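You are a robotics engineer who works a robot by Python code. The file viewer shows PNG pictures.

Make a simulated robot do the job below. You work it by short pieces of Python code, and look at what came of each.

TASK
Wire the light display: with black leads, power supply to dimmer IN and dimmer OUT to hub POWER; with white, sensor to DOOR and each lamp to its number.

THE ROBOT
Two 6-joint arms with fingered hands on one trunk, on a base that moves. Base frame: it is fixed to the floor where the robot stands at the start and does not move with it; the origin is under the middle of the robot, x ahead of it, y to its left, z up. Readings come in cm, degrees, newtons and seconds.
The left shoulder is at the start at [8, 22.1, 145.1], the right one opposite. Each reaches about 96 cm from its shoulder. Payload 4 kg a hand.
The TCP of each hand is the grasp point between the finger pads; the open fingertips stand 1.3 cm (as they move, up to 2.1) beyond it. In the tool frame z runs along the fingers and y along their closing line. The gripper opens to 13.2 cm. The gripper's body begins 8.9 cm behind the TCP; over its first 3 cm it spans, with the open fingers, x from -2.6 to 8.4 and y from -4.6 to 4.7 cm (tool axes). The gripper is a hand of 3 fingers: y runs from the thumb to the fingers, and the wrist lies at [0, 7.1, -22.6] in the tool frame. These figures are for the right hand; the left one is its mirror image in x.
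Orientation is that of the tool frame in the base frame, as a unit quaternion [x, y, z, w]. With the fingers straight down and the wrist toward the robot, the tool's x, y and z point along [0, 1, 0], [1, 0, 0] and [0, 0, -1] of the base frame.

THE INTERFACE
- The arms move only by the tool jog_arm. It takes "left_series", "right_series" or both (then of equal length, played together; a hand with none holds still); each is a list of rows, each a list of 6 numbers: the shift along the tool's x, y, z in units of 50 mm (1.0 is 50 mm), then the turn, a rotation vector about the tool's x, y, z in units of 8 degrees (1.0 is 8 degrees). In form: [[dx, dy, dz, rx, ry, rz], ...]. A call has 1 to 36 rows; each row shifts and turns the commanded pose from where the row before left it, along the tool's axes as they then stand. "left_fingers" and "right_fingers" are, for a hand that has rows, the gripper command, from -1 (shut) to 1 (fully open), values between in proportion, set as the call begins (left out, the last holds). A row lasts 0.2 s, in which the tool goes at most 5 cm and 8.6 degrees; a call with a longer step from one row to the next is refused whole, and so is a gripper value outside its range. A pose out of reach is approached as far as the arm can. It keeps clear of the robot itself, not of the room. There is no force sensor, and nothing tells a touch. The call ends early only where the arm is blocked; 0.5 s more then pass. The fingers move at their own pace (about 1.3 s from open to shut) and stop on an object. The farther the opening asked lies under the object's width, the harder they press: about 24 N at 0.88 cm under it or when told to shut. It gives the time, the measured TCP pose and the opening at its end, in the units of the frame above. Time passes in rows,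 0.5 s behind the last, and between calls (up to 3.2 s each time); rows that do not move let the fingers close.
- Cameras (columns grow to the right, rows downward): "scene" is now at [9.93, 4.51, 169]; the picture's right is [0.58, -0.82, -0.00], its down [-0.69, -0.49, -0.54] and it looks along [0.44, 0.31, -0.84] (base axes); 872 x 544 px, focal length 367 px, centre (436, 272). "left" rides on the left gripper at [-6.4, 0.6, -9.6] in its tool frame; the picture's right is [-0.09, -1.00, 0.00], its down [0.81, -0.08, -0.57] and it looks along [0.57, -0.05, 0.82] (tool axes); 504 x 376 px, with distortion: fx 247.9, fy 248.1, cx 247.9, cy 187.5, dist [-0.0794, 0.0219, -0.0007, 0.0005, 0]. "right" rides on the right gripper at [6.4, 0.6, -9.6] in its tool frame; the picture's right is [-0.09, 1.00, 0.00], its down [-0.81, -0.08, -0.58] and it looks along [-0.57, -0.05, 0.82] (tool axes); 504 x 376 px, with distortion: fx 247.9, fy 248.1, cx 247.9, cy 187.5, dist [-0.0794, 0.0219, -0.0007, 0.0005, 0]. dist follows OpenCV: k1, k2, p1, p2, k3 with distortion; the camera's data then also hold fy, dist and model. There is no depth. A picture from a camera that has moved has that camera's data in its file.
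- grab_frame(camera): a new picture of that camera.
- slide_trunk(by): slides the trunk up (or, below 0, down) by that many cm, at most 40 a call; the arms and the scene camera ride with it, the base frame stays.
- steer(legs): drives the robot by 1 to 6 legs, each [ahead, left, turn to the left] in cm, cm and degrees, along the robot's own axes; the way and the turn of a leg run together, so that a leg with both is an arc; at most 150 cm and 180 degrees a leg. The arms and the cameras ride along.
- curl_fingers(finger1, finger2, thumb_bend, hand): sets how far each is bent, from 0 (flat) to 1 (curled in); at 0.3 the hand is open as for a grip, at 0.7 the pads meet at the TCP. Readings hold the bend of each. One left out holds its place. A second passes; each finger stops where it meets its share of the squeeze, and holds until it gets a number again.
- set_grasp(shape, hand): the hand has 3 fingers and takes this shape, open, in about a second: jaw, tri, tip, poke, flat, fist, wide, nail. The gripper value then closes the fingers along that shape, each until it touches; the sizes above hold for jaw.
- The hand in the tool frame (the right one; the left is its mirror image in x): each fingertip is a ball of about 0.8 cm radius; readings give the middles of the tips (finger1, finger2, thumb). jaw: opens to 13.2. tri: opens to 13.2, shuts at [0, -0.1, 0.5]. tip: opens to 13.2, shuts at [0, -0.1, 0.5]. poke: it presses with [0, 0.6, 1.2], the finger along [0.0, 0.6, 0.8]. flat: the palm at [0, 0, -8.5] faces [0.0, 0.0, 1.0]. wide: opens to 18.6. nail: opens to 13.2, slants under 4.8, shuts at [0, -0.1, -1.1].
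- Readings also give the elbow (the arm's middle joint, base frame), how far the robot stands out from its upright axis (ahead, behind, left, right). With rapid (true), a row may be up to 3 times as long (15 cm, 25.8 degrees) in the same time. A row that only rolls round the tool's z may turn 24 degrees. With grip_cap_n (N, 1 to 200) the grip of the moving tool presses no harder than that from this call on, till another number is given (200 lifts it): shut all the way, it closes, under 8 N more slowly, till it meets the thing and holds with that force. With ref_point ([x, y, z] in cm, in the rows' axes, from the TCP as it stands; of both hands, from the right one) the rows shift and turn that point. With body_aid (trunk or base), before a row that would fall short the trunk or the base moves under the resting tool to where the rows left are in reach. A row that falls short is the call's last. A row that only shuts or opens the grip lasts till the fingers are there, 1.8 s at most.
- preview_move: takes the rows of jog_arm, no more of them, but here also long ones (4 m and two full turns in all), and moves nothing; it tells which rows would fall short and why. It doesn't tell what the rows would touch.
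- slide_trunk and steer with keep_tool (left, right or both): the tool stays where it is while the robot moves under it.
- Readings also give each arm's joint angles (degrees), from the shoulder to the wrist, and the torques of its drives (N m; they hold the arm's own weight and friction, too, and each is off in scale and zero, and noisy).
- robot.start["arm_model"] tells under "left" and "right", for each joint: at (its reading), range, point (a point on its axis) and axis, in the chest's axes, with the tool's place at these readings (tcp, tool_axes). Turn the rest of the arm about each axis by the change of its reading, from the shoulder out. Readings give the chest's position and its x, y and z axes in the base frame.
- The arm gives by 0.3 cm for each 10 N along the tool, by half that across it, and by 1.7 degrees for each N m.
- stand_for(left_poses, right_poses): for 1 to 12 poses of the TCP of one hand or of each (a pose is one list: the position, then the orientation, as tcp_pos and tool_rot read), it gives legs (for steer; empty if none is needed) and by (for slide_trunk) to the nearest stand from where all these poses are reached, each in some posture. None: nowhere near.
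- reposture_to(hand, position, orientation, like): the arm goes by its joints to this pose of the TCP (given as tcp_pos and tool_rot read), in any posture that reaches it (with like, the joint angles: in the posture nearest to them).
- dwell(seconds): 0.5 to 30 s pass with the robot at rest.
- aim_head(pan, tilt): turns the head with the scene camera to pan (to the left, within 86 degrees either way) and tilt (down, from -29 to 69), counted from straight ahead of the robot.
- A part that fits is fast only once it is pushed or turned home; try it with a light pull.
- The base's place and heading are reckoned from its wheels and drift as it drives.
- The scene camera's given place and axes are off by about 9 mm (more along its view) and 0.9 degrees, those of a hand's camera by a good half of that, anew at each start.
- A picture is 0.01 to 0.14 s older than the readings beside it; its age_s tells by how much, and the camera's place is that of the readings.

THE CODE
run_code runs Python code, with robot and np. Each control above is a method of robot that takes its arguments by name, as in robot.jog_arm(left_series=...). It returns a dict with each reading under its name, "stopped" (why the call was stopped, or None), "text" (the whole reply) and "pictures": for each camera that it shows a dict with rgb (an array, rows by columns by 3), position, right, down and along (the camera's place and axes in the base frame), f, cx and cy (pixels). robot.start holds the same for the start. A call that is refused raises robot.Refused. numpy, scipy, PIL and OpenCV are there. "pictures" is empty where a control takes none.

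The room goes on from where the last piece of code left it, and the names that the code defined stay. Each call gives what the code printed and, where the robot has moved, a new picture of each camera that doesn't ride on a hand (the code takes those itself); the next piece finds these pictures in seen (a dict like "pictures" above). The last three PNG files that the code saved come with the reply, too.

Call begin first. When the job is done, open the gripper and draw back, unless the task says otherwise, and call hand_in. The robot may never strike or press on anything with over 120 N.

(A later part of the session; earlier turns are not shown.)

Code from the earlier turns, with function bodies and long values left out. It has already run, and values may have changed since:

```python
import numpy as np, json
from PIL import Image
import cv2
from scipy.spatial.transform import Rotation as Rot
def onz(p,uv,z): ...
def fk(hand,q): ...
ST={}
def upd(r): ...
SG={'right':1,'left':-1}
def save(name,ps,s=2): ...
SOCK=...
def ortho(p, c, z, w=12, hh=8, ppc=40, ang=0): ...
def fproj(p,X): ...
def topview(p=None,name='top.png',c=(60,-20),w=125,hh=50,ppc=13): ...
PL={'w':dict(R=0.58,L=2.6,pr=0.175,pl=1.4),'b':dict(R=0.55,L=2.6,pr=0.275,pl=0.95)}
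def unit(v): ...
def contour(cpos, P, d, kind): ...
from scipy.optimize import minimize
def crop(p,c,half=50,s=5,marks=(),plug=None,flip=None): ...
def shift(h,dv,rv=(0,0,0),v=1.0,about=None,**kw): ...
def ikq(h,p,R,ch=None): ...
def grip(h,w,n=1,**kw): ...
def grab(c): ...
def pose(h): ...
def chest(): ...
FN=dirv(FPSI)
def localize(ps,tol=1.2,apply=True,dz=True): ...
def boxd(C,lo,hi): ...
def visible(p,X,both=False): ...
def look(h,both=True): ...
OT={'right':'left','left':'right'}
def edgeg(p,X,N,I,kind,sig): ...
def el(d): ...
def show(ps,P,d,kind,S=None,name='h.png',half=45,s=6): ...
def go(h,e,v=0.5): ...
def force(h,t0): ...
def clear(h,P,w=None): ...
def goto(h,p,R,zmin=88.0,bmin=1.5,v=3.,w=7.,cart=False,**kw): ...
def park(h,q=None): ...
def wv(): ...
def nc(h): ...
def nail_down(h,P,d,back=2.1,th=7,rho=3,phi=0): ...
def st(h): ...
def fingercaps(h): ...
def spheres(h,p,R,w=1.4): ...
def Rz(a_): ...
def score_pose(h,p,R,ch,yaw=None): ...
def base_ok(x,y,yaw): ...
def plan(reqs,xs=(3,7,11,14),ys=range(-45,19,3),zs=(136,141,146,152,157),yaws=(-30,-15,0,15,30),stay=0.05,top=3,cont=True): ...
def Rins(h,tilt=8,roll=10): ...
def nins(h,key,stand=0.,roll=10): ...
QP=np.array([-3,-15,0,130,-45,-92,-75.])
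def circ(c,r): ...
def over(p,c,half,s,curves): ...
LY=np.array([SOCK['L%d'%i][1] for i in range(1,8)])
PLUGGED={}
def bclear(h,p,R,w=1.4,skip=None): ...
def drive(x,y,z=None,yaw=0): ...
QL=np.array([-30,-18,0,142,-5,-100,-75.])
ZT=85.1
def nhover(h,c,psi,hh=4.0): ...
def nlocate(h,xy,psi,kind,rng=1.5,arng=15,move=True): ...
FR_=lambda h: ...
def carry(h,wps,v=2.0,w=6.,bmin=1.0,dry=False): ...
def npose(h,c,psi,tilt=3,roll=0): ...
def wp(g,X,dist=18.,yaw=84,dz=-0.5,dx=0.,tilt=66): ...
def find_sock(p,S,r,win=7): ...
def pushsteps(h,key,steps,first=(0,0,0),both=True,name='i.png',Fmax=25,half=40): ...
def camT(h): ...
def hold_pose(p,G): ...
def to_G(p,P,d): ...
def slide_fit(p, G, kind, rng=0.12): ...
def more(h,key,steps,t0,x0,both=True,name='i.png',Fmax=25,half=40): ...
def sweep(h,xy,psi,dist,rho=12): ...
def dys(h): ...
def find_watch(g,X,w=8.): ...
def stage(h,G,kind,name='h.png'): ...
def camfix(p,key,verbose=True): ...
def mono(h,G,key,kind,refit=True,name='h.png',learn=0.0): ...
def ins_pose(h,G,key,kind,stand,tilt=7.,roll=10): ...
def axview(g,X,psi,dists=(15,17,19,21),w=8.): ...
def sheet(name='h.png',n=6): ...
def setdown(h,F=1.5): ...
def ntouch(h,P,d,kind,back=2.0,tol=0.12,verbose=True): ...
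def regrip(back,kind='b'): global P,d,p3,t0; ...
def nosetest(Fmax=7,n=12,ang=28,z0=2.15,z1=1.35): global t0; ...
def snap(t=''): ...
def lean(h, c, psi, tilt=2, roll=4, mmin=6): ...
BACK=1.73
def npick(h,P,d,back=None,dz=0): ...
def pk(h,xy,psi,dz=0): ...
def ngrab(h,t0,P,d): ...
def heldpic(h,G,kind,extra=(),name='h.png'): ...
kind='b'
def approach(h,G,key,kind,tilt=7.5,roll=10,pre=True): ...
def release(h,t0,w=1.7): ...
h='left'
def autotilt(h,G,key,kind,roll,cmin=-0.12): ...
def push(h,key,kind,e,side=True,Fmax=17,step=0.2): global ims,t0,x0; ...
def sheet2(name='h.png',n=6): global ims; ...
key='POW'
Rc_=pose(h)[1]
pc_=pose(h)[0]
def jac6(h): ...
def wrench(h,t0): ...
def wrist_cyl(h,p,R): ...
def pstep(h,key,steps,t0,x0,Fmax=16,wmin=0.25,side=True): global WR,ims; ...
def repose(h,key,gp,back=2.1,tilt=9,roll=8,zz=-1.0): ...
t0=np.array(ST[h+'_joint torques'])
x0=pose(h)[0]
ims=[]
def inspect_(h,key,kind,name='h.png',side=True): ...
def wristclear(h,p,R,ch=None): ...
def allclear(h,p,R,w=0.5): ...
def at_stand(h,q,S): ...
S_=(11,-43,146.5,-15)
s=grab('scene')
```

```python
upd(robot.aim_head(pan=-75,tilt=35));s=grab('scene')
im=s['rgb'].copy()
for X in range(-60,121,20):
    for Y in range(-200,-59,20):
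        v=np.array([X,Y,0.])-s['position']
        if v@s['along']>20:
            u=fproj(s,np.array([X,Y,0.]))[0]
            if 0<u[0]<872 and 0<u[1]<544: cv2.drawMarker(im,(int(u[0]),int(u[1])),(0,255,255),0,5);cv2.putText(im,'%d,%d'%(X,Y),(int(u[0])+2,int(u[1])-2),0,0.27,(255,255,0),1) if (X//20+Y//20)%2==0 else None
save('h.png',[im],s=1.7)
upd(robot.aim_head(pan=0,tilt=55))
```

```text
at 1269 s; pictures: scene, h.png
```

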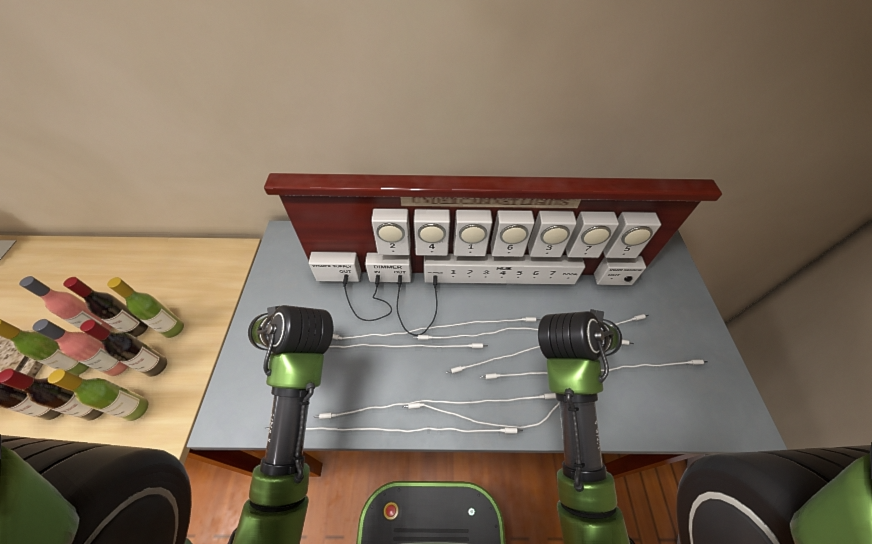

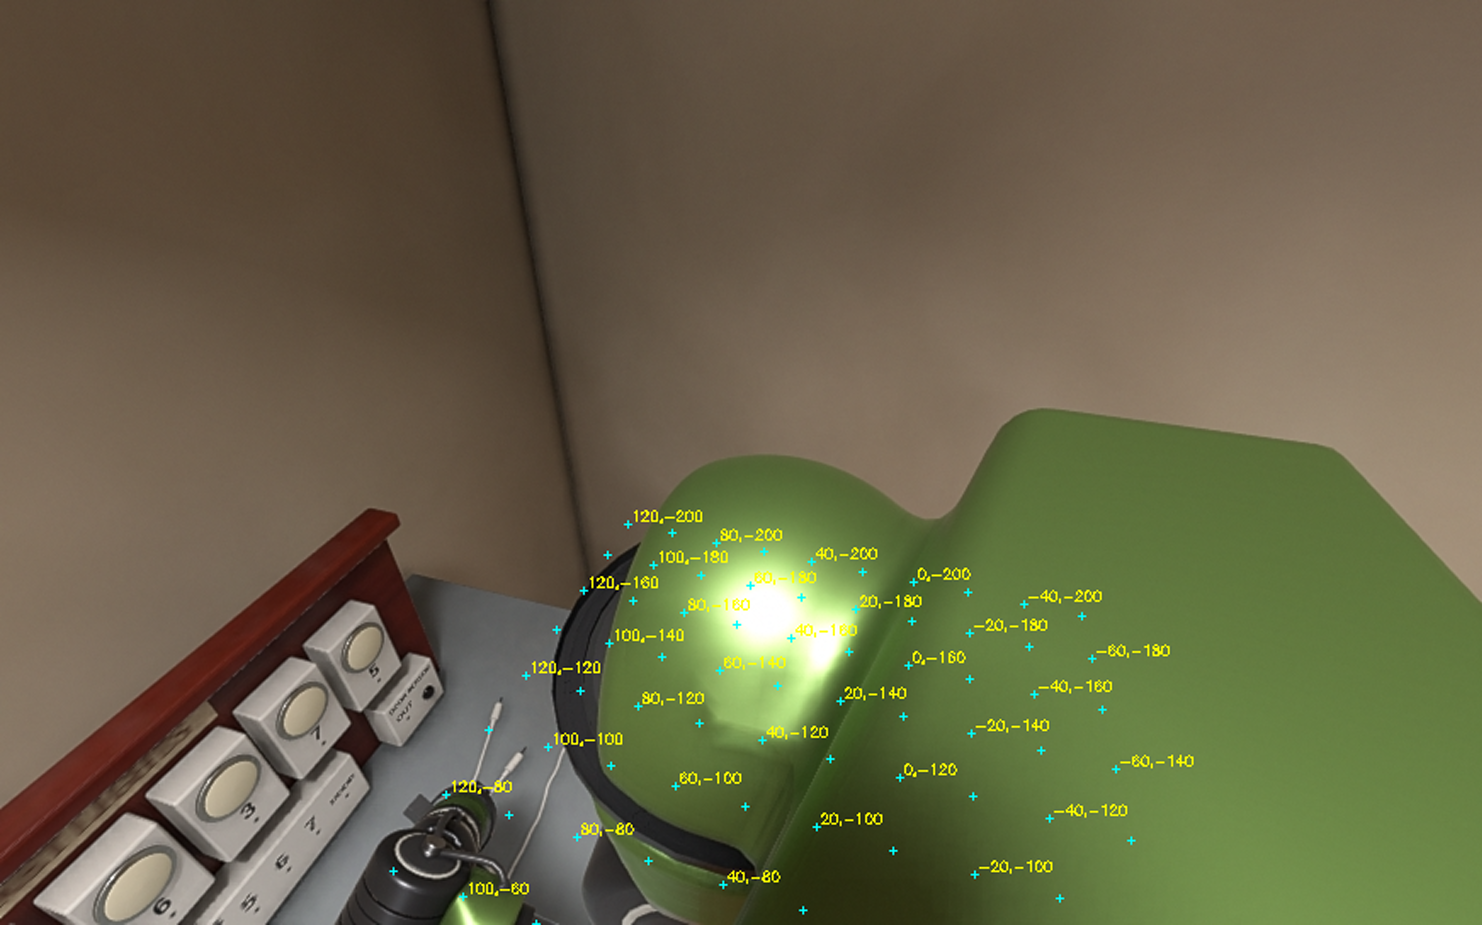

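```python
def okc(c,zmin,bmin,hmin=1.5): return c[0]>=zmin and c[1]>=bmin and c[3]<=49 and c[2]>=-97 and c[4]>=hmin
def reloc(hs=('left','right')):
    upd(robot.dwell(seconds=.5));return localize([grab(x) for x in hs])
drive(11,-43,146.5,-15);reloc();topview()
```

```text
chest [ 11.1 -42.7 146.5] -15.2
localize [ 0.08   0.098 -0.062  0.394] n [8, 0] rms 0.09
at 1273 s; pictures: scene, top.png
```

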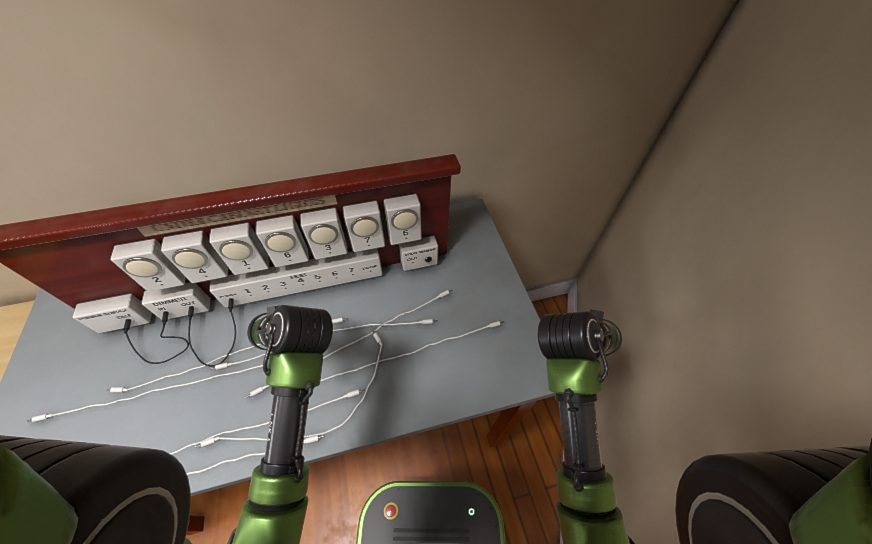

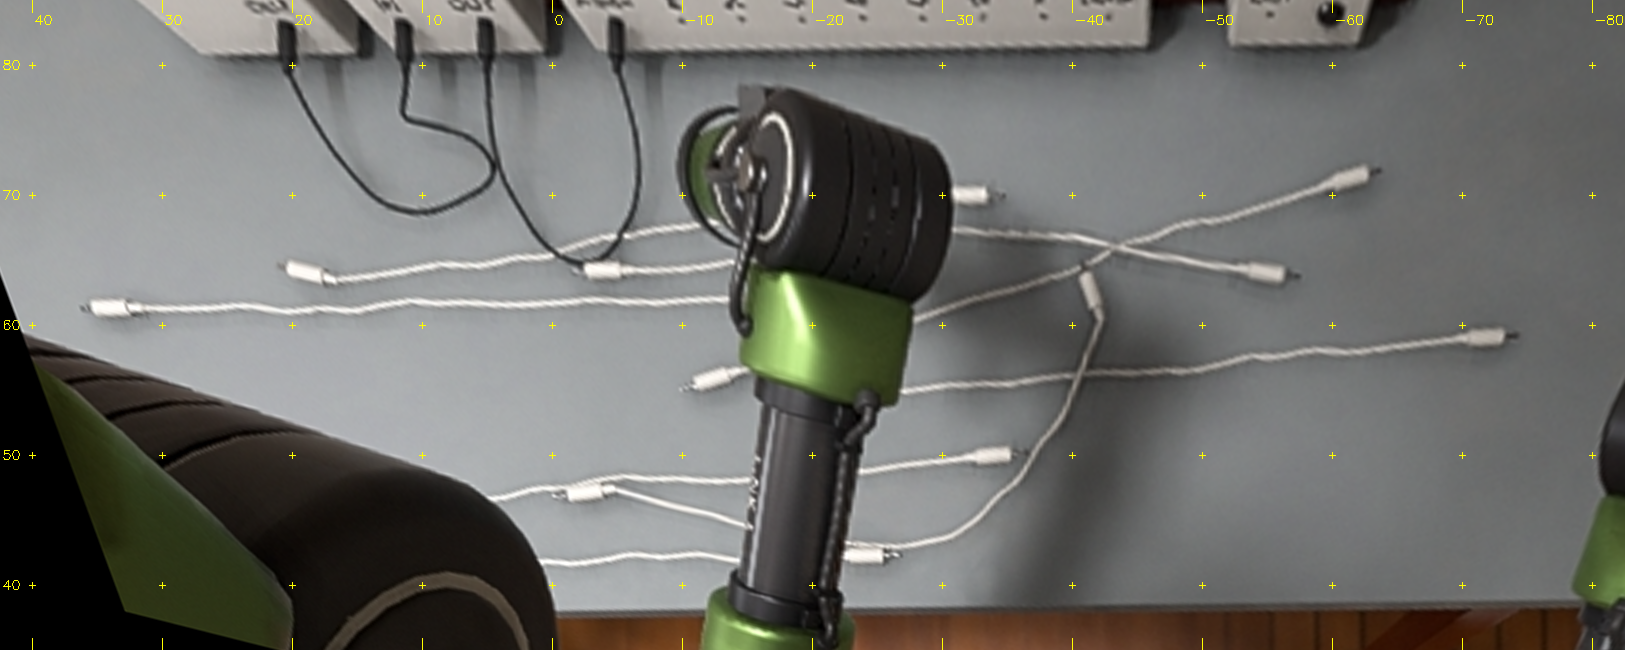

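```python
s=grab('scene');print([onz(s,np.array(u,float),0).round(0) for u in((570,292),(574,400),(578,520))],pose('right')[0],ST['stands out'])
h='left';kind='w'
P,d,p2=nlocate(h,(64,-55),-98,kind)
Image.fromarray(np.hstack([crop(p2,P-d,60,5,plug=(P,d,kind)),cv2.resize(p2['rgb'],(804,600))])).save('h.png')
```

```text
[array([ 107., -145.,    0.]), array([  53., -121.,    0.]), array([  10., -101.,    0.])] [ 47.109 -82.655 101.48 ] [47.7, 29.0, 36.2, 36.5]
plug [ 63.76 -56.34  85.66] psi -98.7 fit 41 clear (8.28, 2) margin 22
at 1279 s; pictures: scene, h.png
```

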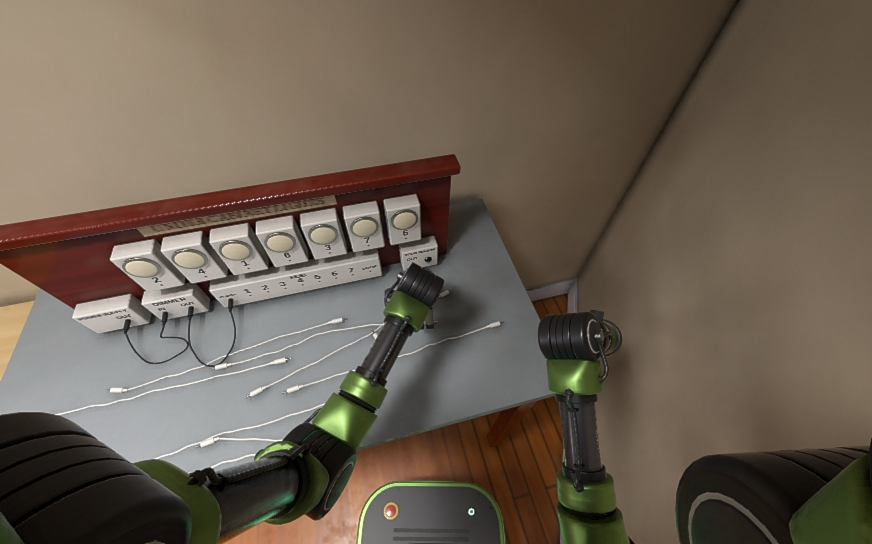

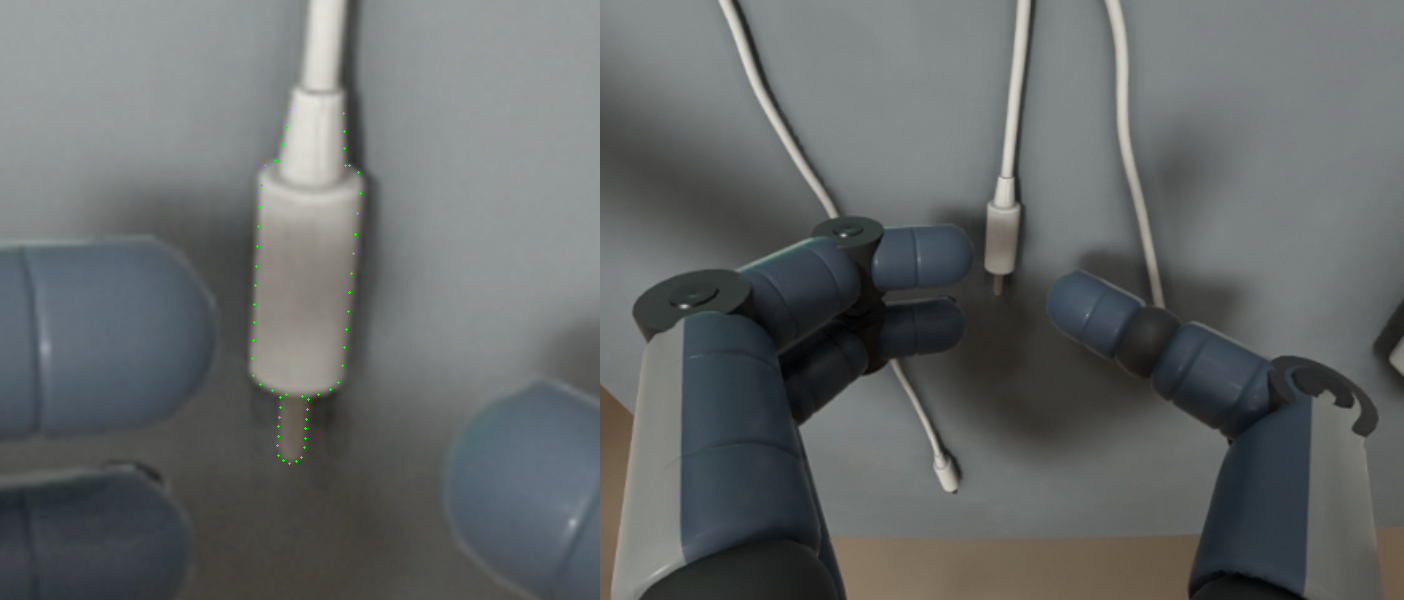

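```python
grip(h,1.8,6,grip_cap_n=5)
t0,p3,P,d=ntouch(h,P,d,kind,back=BACK,tol=0.09)
G,ok=ngrab(h,t0,P,d);print(ok)
G=heldpic(h,G,kind,[crop(p3,P-d,50,4,plug=(P,d,kind))])
```

```text
touch F [-1.4 -1.  -4.4] z [85.98 86.09 86.02] back 1.89 lat 0.14 dpsi 1.5 fit 38
touch F [-2.1  1.5 -3.6] z [86.05 86.17 86.  ] back 1.70 lat 0.04 dpsi 1.5 fit 40
shut w 0.7 up w 0.58 dy 2.07 2.06
True
G [ 1.82 -0.24 -0.72] yaw -6.7 pitch 2.2
at 1294 s; pictures: scene, h.png
```

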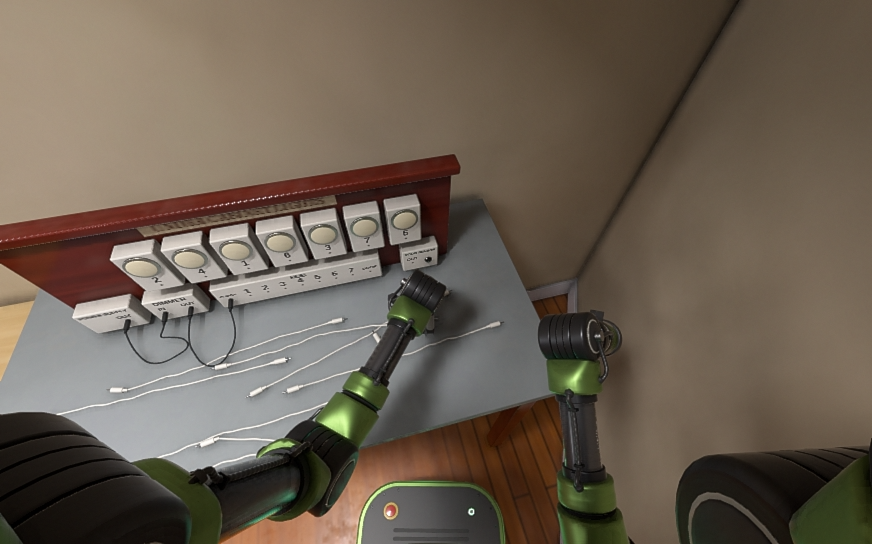

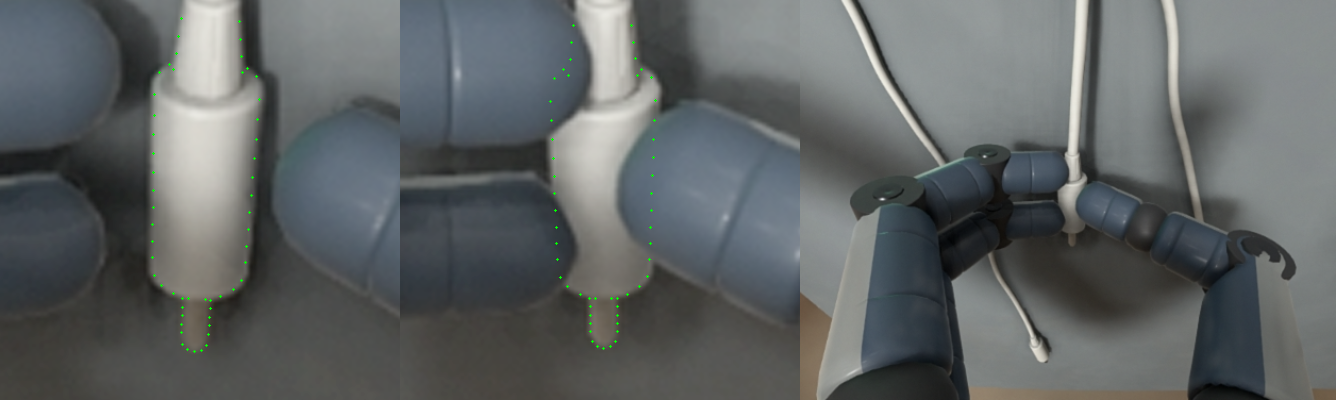

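```python
W=[lean(h,c,a_,tilt=t_) for c,a_,t_ in(((65,-59,92),-95,2),((66.5,-71,100),-80,4))]
print(carry(h,W,dry=True));carry(h,W,v=1.5);s1=grab('scene')
W=[lean(h,c,a_,tilt=t_) for c,a_,t_ in(((63,-67,95),-50,3),((63,-61,93),-25,5),((67,-56,93),-3,7))]
print(carry(h,W,dry=True));carry(h,W,v=1.5);s2=grab('scene')
Image.fromarray(np.hstack([ortho(s_,(62,-38),ZT+.4,60,36,11) for s_ in(s1,s2)])).save('t.png')
G=heldpic(h,G,kind,name='g.png')
G,ps=stage(h,G,kind);print(ST[h+'_width'],dys(h))
```

```text
(0, array([ -36.853,   36.012,    0.   ,   65.617,  -28.828,  -79.139, -119.915]), array([ 88.8,   8.2, -74.7, -24.6,   9.1]))
(0, array([ -29.168,   21.61 ,    0.   ,   76.993,  -34.144, -107.103,  -54.626]), array([ 92. ,  10.7, -74.4, -28.1,   7.8]))
G [ 1.77 -0.28 -0.68] yaw -5.8 pitch 2.3
watch (21, 65, 4, -5, 44) m 7 [ 92.1   9.8 -84.2 -63.1   1.8]
G [ 1.76 -0.01 -0.59] yaw 0.5 pitch 3.7 fit 50 ax -0.07
0.54 (np.float64(2.2), np.float64(2.09))
at 1306 s; pictures: scene, t.png, g.png, h.png
```

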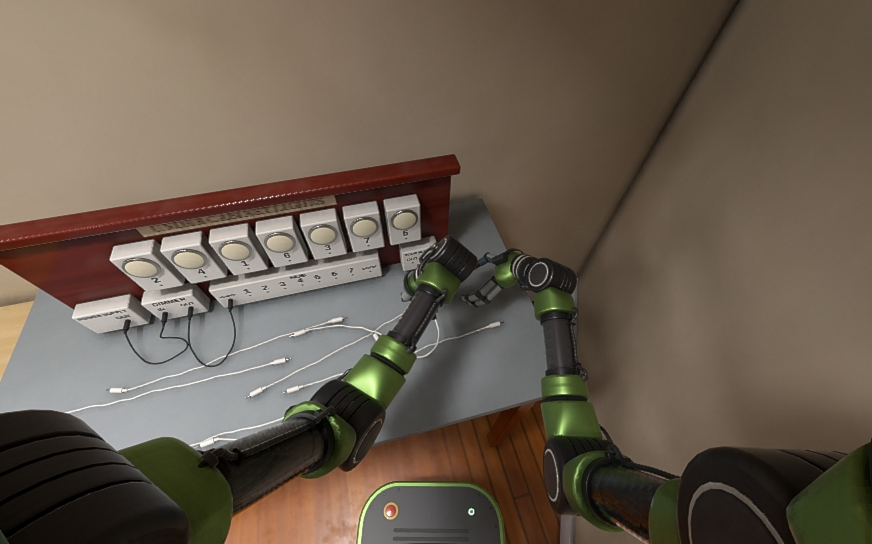

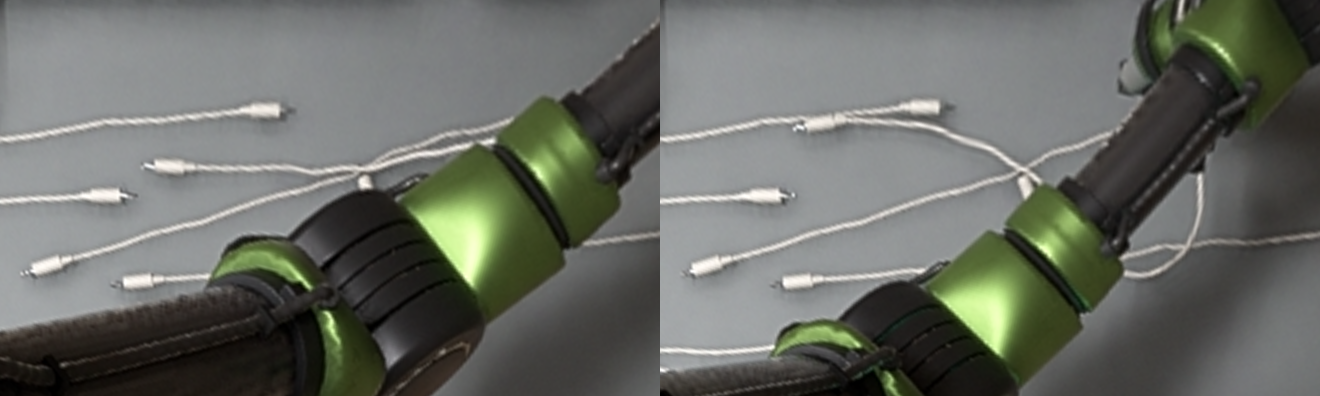

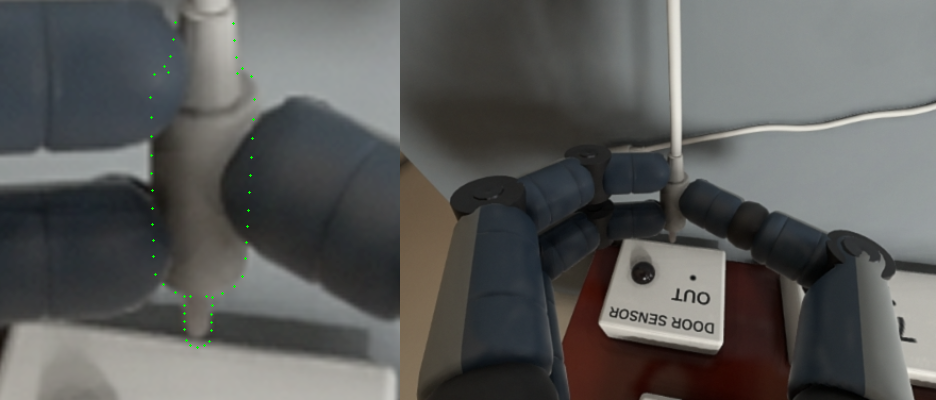

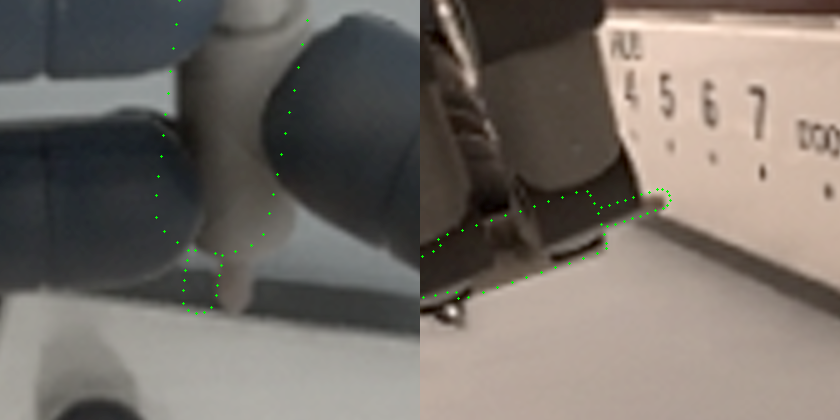

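```python
def side_fit(ps,G,kind,rng=0.3,prng=4):
    p,b=ps;P,d=hold_pose(p,G);v=unit(P-p['position']);n=unit(np.cross(d,v))
    def un(x): return P+v*x[0]+FN*0,Rot.from_rotvec(n*np.radians(x[1])).apply(d)
    X,N,I=contour(b['position'],P,d,kind);vis=visible(b,X,False)
    def sc(x):
        P1,d1=un(x);X,N,I=contour(b['position'],P1+d1*x[2],d1,kind);k=min(len(X),len(vis));g=edgeg(b,X,N,I,kind,0.7)[:k]
        return -(g*vis[:k]*np.where(I[:k]==1,2,1)).sum()+0.5*((x[0]/0.2)**2+(x[1]/2.5)**2+(x[2]/0.08)**2)
    cs=sorted([np.array([a_,b_,0]) for a_ in np.linspace(-rng,rng,13) for b_ in np.linspace(-prng,prng,5)],key=sc)
    s=minimize(sc,cs[0],method='Nelder-Mead',options=dict(initial_simplex=np.vstack([cs[0],cs[0]+np.diag([.04,1,.04])]),xatol=3e-3,fatol=1e-2))
    return to_G(p,*un(s.x)),s.x,-s.fun
def pG(G): return 'G %s yaw %.1f pitch %.1f'%(G[0].round(2),np.degrees(np.arcsin(G[1][1])),np.degrees(np.arcsin(G[1][2])))
def stagefit(h,G,kind,name='h.png'):
    ps=look(h);G,x=slide_fit(ps[0],G,kind,0.12);G,x,s_=side_fit(ps,G,kind);G,_=slide_fit(ps[0],G,kind,0.03);print(pG(G),x.round(2),'fit %.0f w'%s_,ST[h+'_width'])
    show(ps,*hold_pose(ps[0],G),kind,name=name,half=42,s=5);return G
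def stage(h,G,kind,name='h.png'):
    g=OT[h];w_=find_watch(g,nc(h))
    if w_ is None: print('no watcher');return G
    grip(g,8.0);goto(*w_);upd(robot.dwell(seconds=.5));return stagefit(h,G,kind,name)
G=(np.array([1.77,-0.28,-0.68]),unit(np.array([1,-0.101,0.04])))
G=stagefit(h,G,kind)
key='SEN'
for roll in(10,20,28,35,42):
    print(roll,[(tl,allclear(h,*ins_pose(h,G,key,kind,-1.4,tl,roll)),round(el(ins_pose(h,G,key,kind,-1.4,tl,roll)[1]@G[1]),1),round(score_pose(h,*ins_pose(h,G,key,kind,-1.4,tl,roll),chest()[0])[0])) for tl in(5,7,9)])
p=grab(h);Image.fromarray(over(p,SOCK['SEN']+[0,-3,0],45,6,[((0,255,0),np.array([[X,Y,Z] for X in(79.4,80.7) for Y in(-60.5,-58) for Z in(89,91.6)]))])).save('g.png')
```

```text
G [ 1.87 -0.29 -0.6 ] yaw -5.8 pitch 4.3 [ 0.13  2.04 -0.07] fit 8 w 0.54
10 [(5, (-1.46, 'wrist'), -0.4, 12), (7, (-0.8, 6), 1.6, 15), (9, (-0.8, 6), 3.6, 18)]
20 [(5, (-1.72, 'wrist'), -1.4, 22), (7, (-1.01, 'wrist'), 0.5, 24), (9, (-0.68, 6), 2.4, 26)]
28 [(5, (-2.0, 'wrist'), -2.1, 26), (7, (-1.34, 'wrist'), -0.4, 27), (9, (-0.67, 'wrist'), 1.4, 29)]
35 [(5, (-2.22, 'wrist'), -2.8, 28), (7, (-1.6, 'wrist'), -1.1, 29), (9, (-0.98, 'wrist'), 0.5, 30)]
42 [(5, (-2.33, 'wrist'), -3.4, 29), (7, (-1.79, 'wrist'), -1.9, 30), (9, (-1.25, 'wrist'), -0.4, 31)]
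at 1306 s; pictures: h.png, g.png
```

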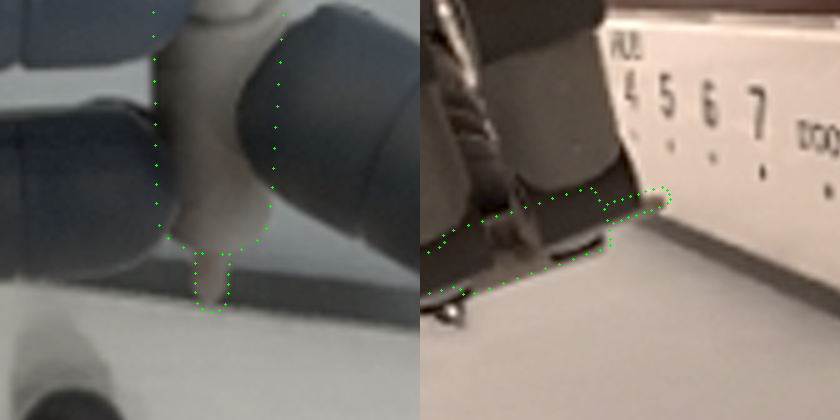

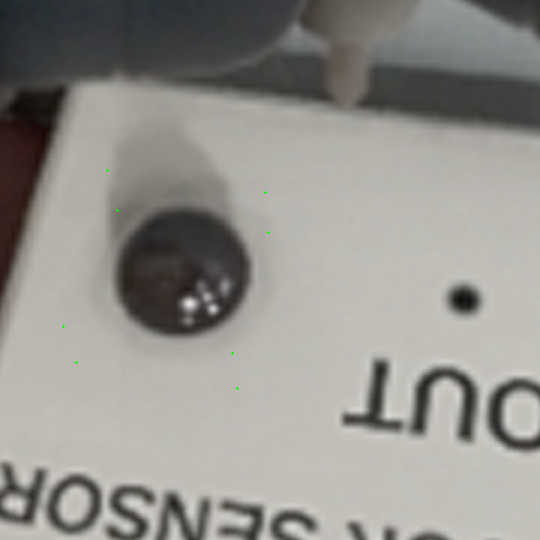

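```python
def bclear(h,p,R,w=1.4,skip=None):
    C,r=spheres(h,p,R,w);C2=C.copy();C2[:,0]+=0.011*(C[:,1]+25)
    rad=np.hypot(np.abs(C[:,1:2]-LY[None]).min(1),C[:,2]-107.25)
    D=[boxd(C2,(80.39,-63,86),(90,27,95.2)),boxd(C2,(80.39,-57.5,98.4),(90,7.6,111.8)),np.hypot(np.maximum(rad-3.1,0),np.maximum(79.72-C2[:,0],0)),np.linalg.norm(C2-[80.3,-59.2,90.15],axis=1)-1.25,boxd(C2,(84.5,-65,85),(90,29,120)),boxd(C2,(82,-68,115),(90,30,120))]
    for k in PLUGGED:
        if k==skip: continue
        v=C-SOCK[k];t=np.clip(-(v@FN),0,4.5);D.append(np.linalg.norm(v+t[:,None]*FN,axis=1)-np.where(t<2.7,0.55,0.35))
    D=np.min(D,0)-r
    return round(float(D.min()),2),int(D.argmin())
def allclear(h,p,R,w=0.5):
    c,i=bclear(h,p,R,w);c2=wristclear(h,p,R)-0.35
    return (round(c+0.12,2),i) if c+0.12<c2 else (round(c2,2),'wrist')
def choose(h,G,key,kind,elmax=3.6,rolls=(6,10,14,18,22,26,30,34)):
    out=[];pl=PL[kind]['pl']
    for roll in rolls:
        for tl in np.arange(4,14,0.5):
            pp,R=ins_pose(h,G,key,kind,-pl,tl,roll);e_=el(R@G[1])
            if e_>elmax or e_<0.5: continue
            m=score_pose(h,pp,R,chest()[0])[0]
            if m<3: continue
            for short in np.arange(0,1.3,0.05):
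                c=allclear(h,pp-short*FN,R);c2=bclear(h,pp-short*FN,R,1.7)
                if c[0]>=0 and c2[0]>-0.13: break
            out.append((short+0.04*e_+0.004*roll,float(tl),roll,round(float(short),2),round(e_,1),c,round(m)))
    out.sort(key=lambda o:o[0]);print('tilt,roll,short,el',out[0][1:]);return out[0][1:4]
G=(np.array([1.82,-0.29,-0.61]),G[1])
G=slide_fit(look(h,False)[0],G,kind,0.05)[0];print(pG(G))
tl,rl,short=choose(h,G,key,kind)
shift('right',(-3,-6,2),v=3)
G,e,p=approach(h,G,key,kind,tilt=tl,roll=rl)
```

```text
G [ 1.84 -0.28 -0.63] yaw -5.8 pitch 4.3
tilt,roll,short,el (10.5, 22, 0.0, 3.5, (0.16, 'wrist'), 28)
seated clearance (0.07, 4) open (0.1, 6) margin 28 el 3.5
SEN gap,left,up [ 2.97 -0.2  -0.16] psi 0.2 el 3.6 dt [ 0.04 -0.03  0.09] ['SEN'] rms 0.00 slide 0
SEN gap,left,up [1.34 0.01 0.11] psi 0.2 el 3.5 dt [0.04 0.03 0.05] ['SEN'] rms 0.00 slide [ 0.01 -0.03  0.  ]
SEN gap,left,up [0.6  0.11 0.  ] psi 0.2 el 3.5 dt [0.06 0.06 0.07] ['SEN'] rms 0.00 slide 0
SEN gap,left,up [ 0.27 -0.03 -0.05] psi 0.3 el 3.5 dt [ 0.02 -0.02  0.04] ['SEN'] rms 0.00 slide 0
w 0.54
at 1314 s; pictures: scene, a.png
```

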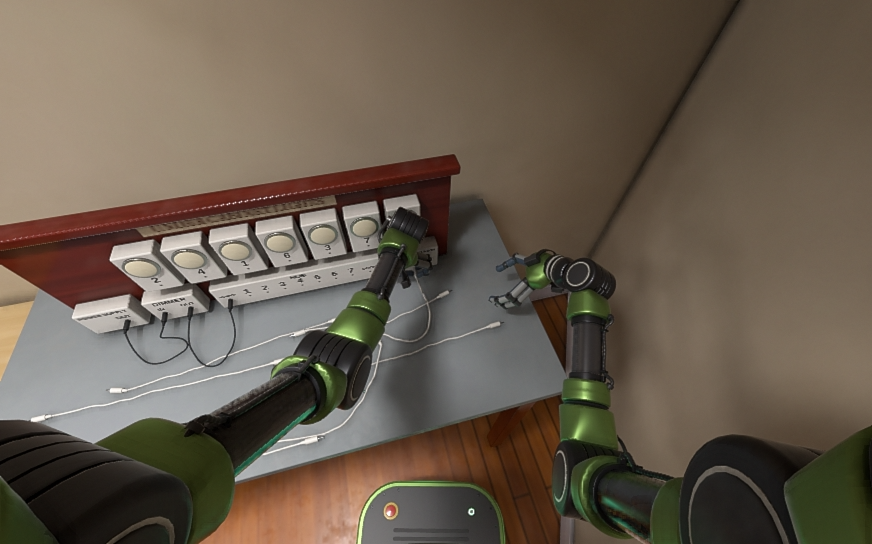

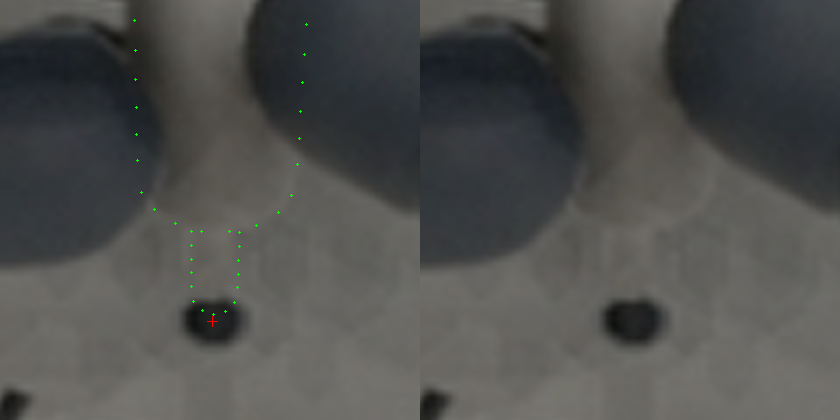

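```python
def pstep(h,key,steps,t0,x0,Fmax=16,wmin=0.25,side=True,half=24):
    global ims,WR
    for s_ in steps:
        go(h,(s_,0,0) if np.isscalar(s_) else s_,v=0.25);f=force(h,t0);p=grab(h);WR=wrench(h,t0)
        print('+',np.round(s_,2),(pose(h)[0]-x0).round(2),'F',f.round(1),'My %.1f'%WR[4],'w',ST[h+'_width'])
        c=np.round(fproj(p,SOCK[key]-0.5*FN)[0]).astype(int);im=crop(p,tuple(c),half,6).astype(float);lo,hi=np.percentile(im,1),np.percentile(im,99.7)
        im=[np.clip((im-lo)/(hi-lo)*255,0,255).astype(np.uint8)]
        if side: im.append(crop(grab(OT[h]),SOCK[key]-FN,18,8)[::-1,::-1]);im[1]=cv2.resize(im[1],im[0].shape[:2])
        ims.append(np.vstack(im))
        if f[0]>Fmax or ST[h+'_width']<wmin or WR[4]-0.07*WR[0]>0.7: break
    return f
t0=np.array(ST[h+'_joint torques']);x0=pose(h)[0];ims=[]
pstep(h,key,[(0.15,e[1],e[2]),0.12,0.12,0.12,0.12],t0,x0,Fmax=2.5);sheet()
```

```text
+ [ 0.15 -0.03 -0.05] [0.21 0.01 0.05] F [ 0.2 -0.1  0.1] My 1.0 w 0.54
+ 0.12 [0.35 0.04 0.  ] F [ 0.5 -0.2  0. ] My 0.9 w 0.54
+ 0.12 [0.37 0.05 0.  ] F [0.  0.1 0.3] My 0.1 w 0.54
+ 0.12 [ 0.6  -0.18  0.01] F [ 0.5 -0.1 -0. ] My 1.1 w 0.54
+ 0.12 [ 0.53 -0.05  0.12] F [ 1.3 -0.7  0.1] My 1.2 w 0.54
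at 1317 s; pictures: scene, h.png
```

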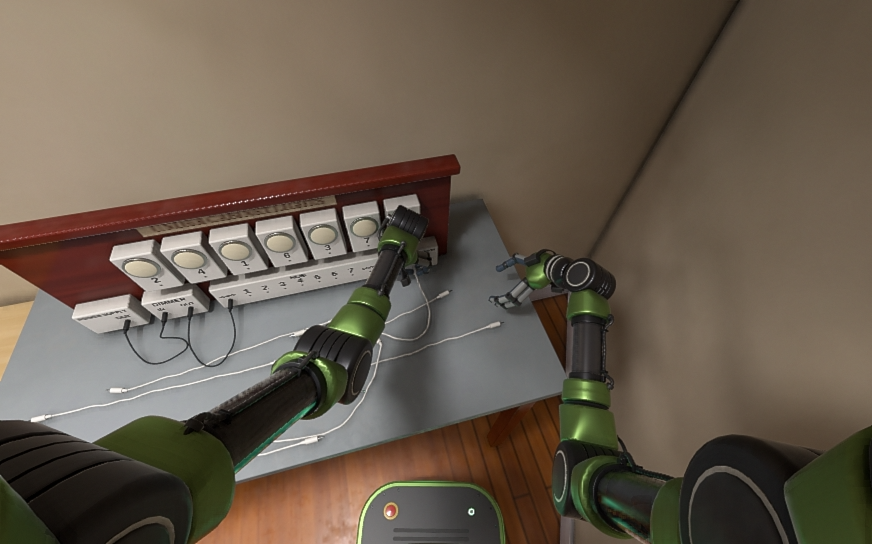

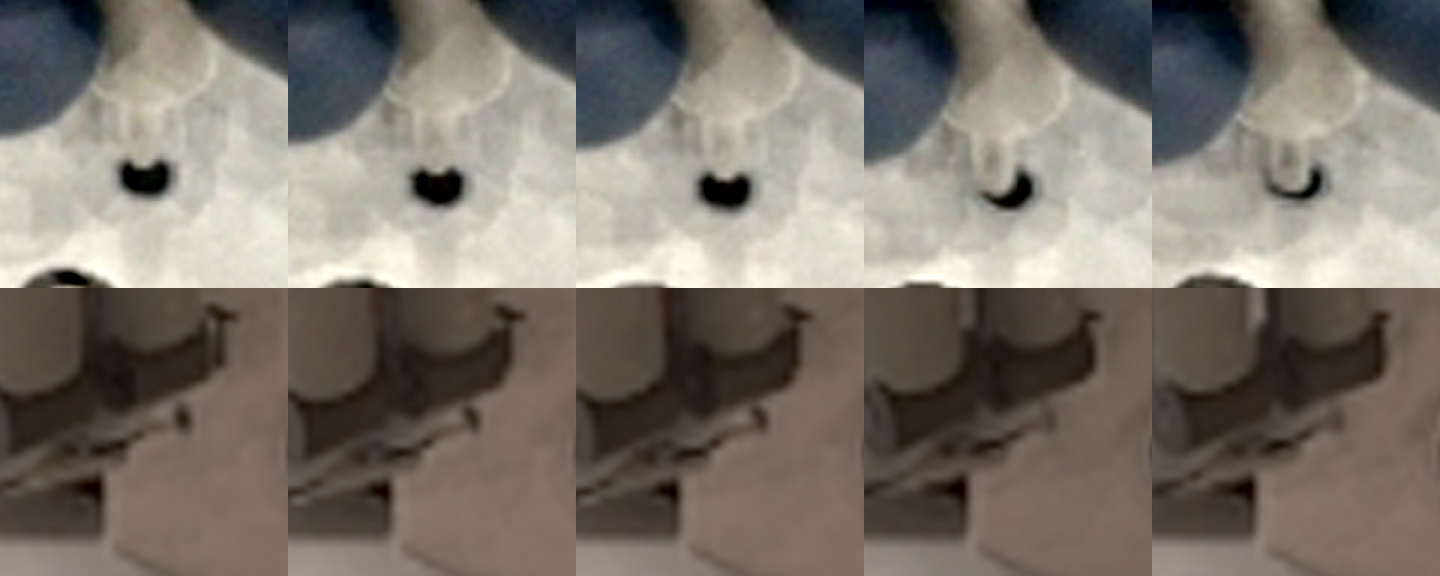

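```python
ims=[]
pstep(h,key,[0.2]*6,t0,x0,Fmax=8);sheet()
```

```text
+ 0.2 [ 0.8   0.04 -0.02] F [ 2.4 -0.6 -0.9] My 1.4 w 0.55
at 1318 s; pictures: scene, h.png
```

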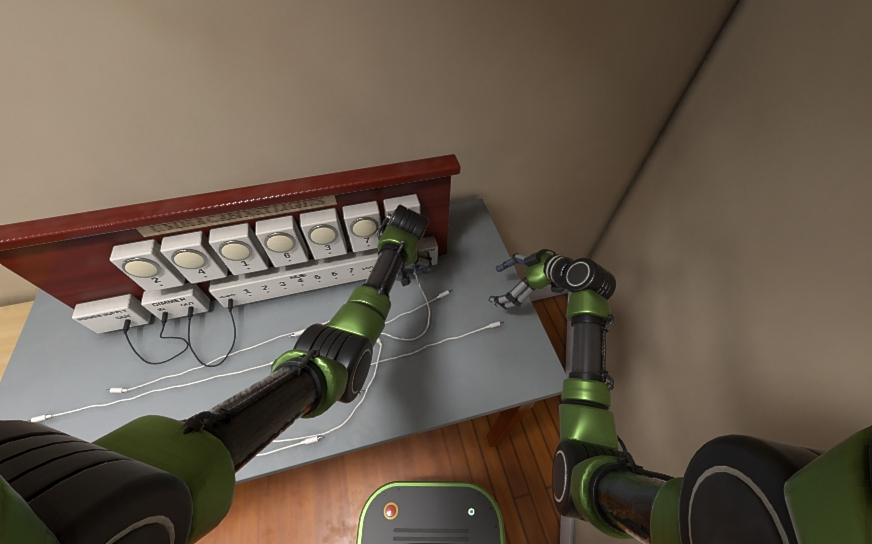

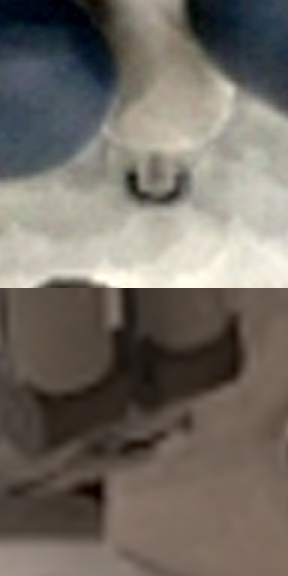

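```python
def pstep(h,key,steps,t0,x0,Fmax=16,wmin=0.25,side=False,half=24,need=9):
    global ims,WR,STOP
    STOP=None
    for s_ in steps:
        go(h,(s_,0,0) if np.isscalar(s_) else s_,v=0.25);f=force(h,t0);p=grab(h);WR=wrench(h,t0)
        print('+',np.round(s_,2),(pose(h)[0]-x0).round(2),'F',f.round(1),'My %.1f'%WR[4],'w',ST[h+'_width'])
        c=np.round(fproj(p,SOCK[key]-0.5*FN)[0]).astype(int);im=crop(p,tuple(c),half,6).astype(float);lo,hi=np.percentile(im,1),np.percentile(im,99.7)
        im=[np.clip((im-lo)/(hi-lo)*255,0,255).astype(np.uint8)]
        if side: im.append(crop(grab(OT[h]),SOCK[key]-FN,18,8)[::-1,::-1]);im[1]=cv2.resize(im[1],im[0].shape[:2])
        ims.append(np.vstack(im))
        if f[0]>Fmax: STOP='force'
        if ST[h+'_width']<wmin: STOP='grip'
        if WR[4]>2.7 and f[2]>0.5: STOP='touch'
        if (pose(h)[0]-x0)@FN>need: STOP='travel'
        if STOP: print(STOP);break
    return f
ims=[]
pstep(h,key,[0.2]*10,t0,x0,Fmax=13,side=True,need=1.75);sheet2()
```

```text
+ 0.2 [ 0.94 -0.02 -0.07] F [ 3.9 -0.6 -1. ] My 1.4 w 0.55
+ 0.2 [ 1.25 -0.06  0.06] F [ 2.7 -0.8 -0.2] My 1.3 w 0.55
+ 0.2 [ 1.41  0.01 -0.06] F [ 6.3 -1.3 -0.5] My 1.8 w 0.55
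+ 0.2 [ 1.48 -0.03 -0.07] F [ 9.4 -1.7 -1.3] My 2.3 w 0.56
+ 0.2 [1.5  0.01 0.13] F [10.9 -2.3 -1.5] My 2.0 w 0.59
+ 0.2 [ 1.75 -0.08  0.02] F [12.5 -2.4 -4.4] My 2.2 w 0.61
+ 0.2 [ 1.86 -0.01  0.01] F [11.9 -2.9 -2. ] My 1.4 w 0.61
travel
at 1322 s; pictures: scene, h.png
```

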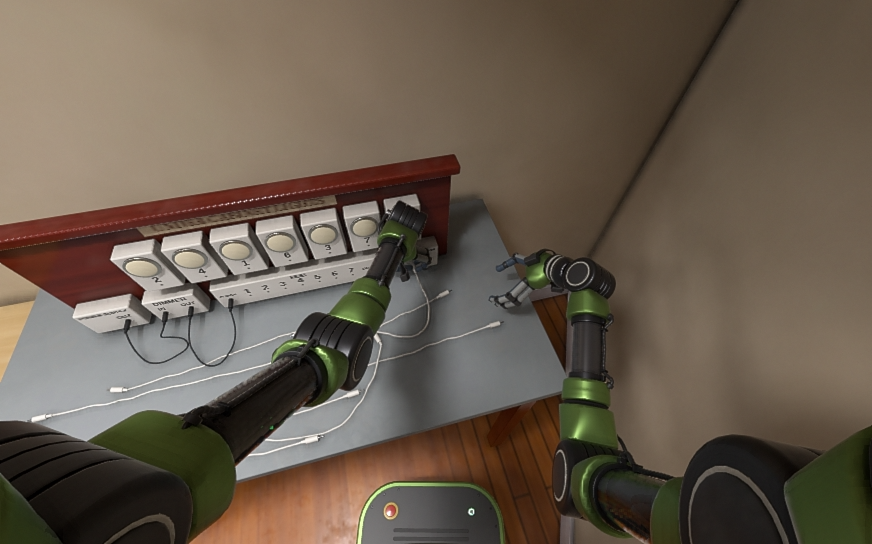

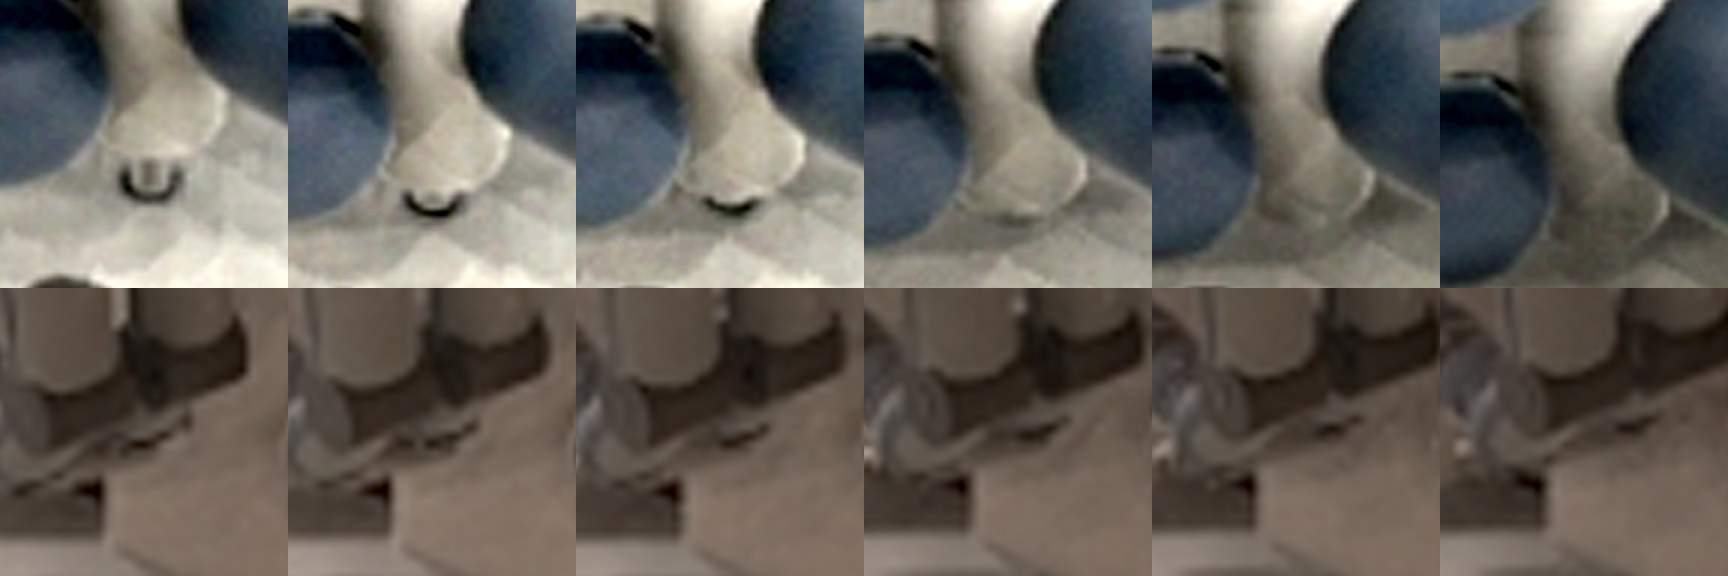

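```python
ims=[]
pstep(h,key,[0.15]*2,t0,x0,Fmax=15,side=True);sheet2()
```

```text
+ 0.15 [ 1.86 -0.01  0.02] F [13.9 -3.2 -2.1] My 2.7 w 0.61
+ 0.15 [ 1.89 -0.01  0.  ] F [18.8 -3.1 -4.5] My 3.1 w 0.66
force
at 1323 s; pictures: scene, h.png
```

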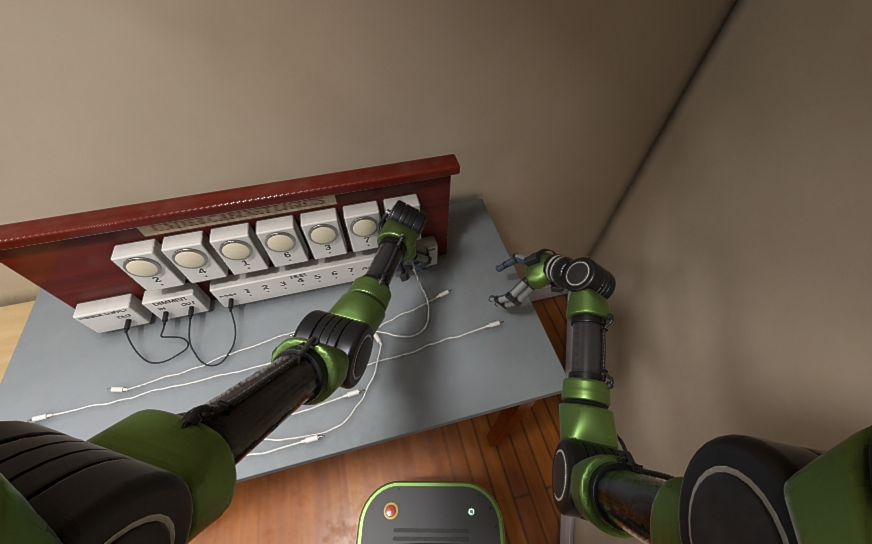

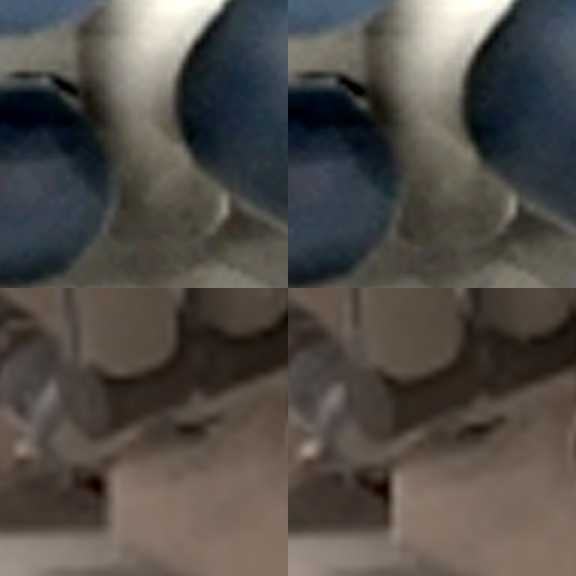

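```python
release(h,t0);PLUGGED[key]=1
inspect_(h,key,kind,name='g.png',side=False)
park('left')
best=None
for dx in(-1,-3,-5):
  for yaw in(95,85,75):
    for dz,tilt in((1,55),(3,48)):
        w_=wp('right',SOCK[key],24,yaw,dz,dx,tilt);m,q=score_pose(*w_,chest()[0])
        if q is None or m<3: continue
        c=clear('right',[w_[1:]],8)
        if okc(c,87,1.2) and (best is None or dx-0.1*dz+0.01*yaw>best[0]): best=(dx-0.1*dz+0.01*yaw,w_,(dx,yaw,dz,m),c)
print(best[2:]);grip('right',8);goto(*best[1]);upd(robot.dwell(seconds=.5));b=grab('right')
Image.fromarray(np.hstack([crop(b,SOCK[key]-FN*1.5,30,9)[::-1,::-1],cv2.resize(b['rgb'][::-1,::-1],(724,540))])).save('h.png')
```

```text
unloaded [ 0.8 -2.7 -0.1]
((-3, 75, 3, np.float64(6.141087297181951)), array([ 88.8,   2.8, -88. , -64.5,  31.4]))
at 1349 s; pictures: scene, g.png, h.png
```

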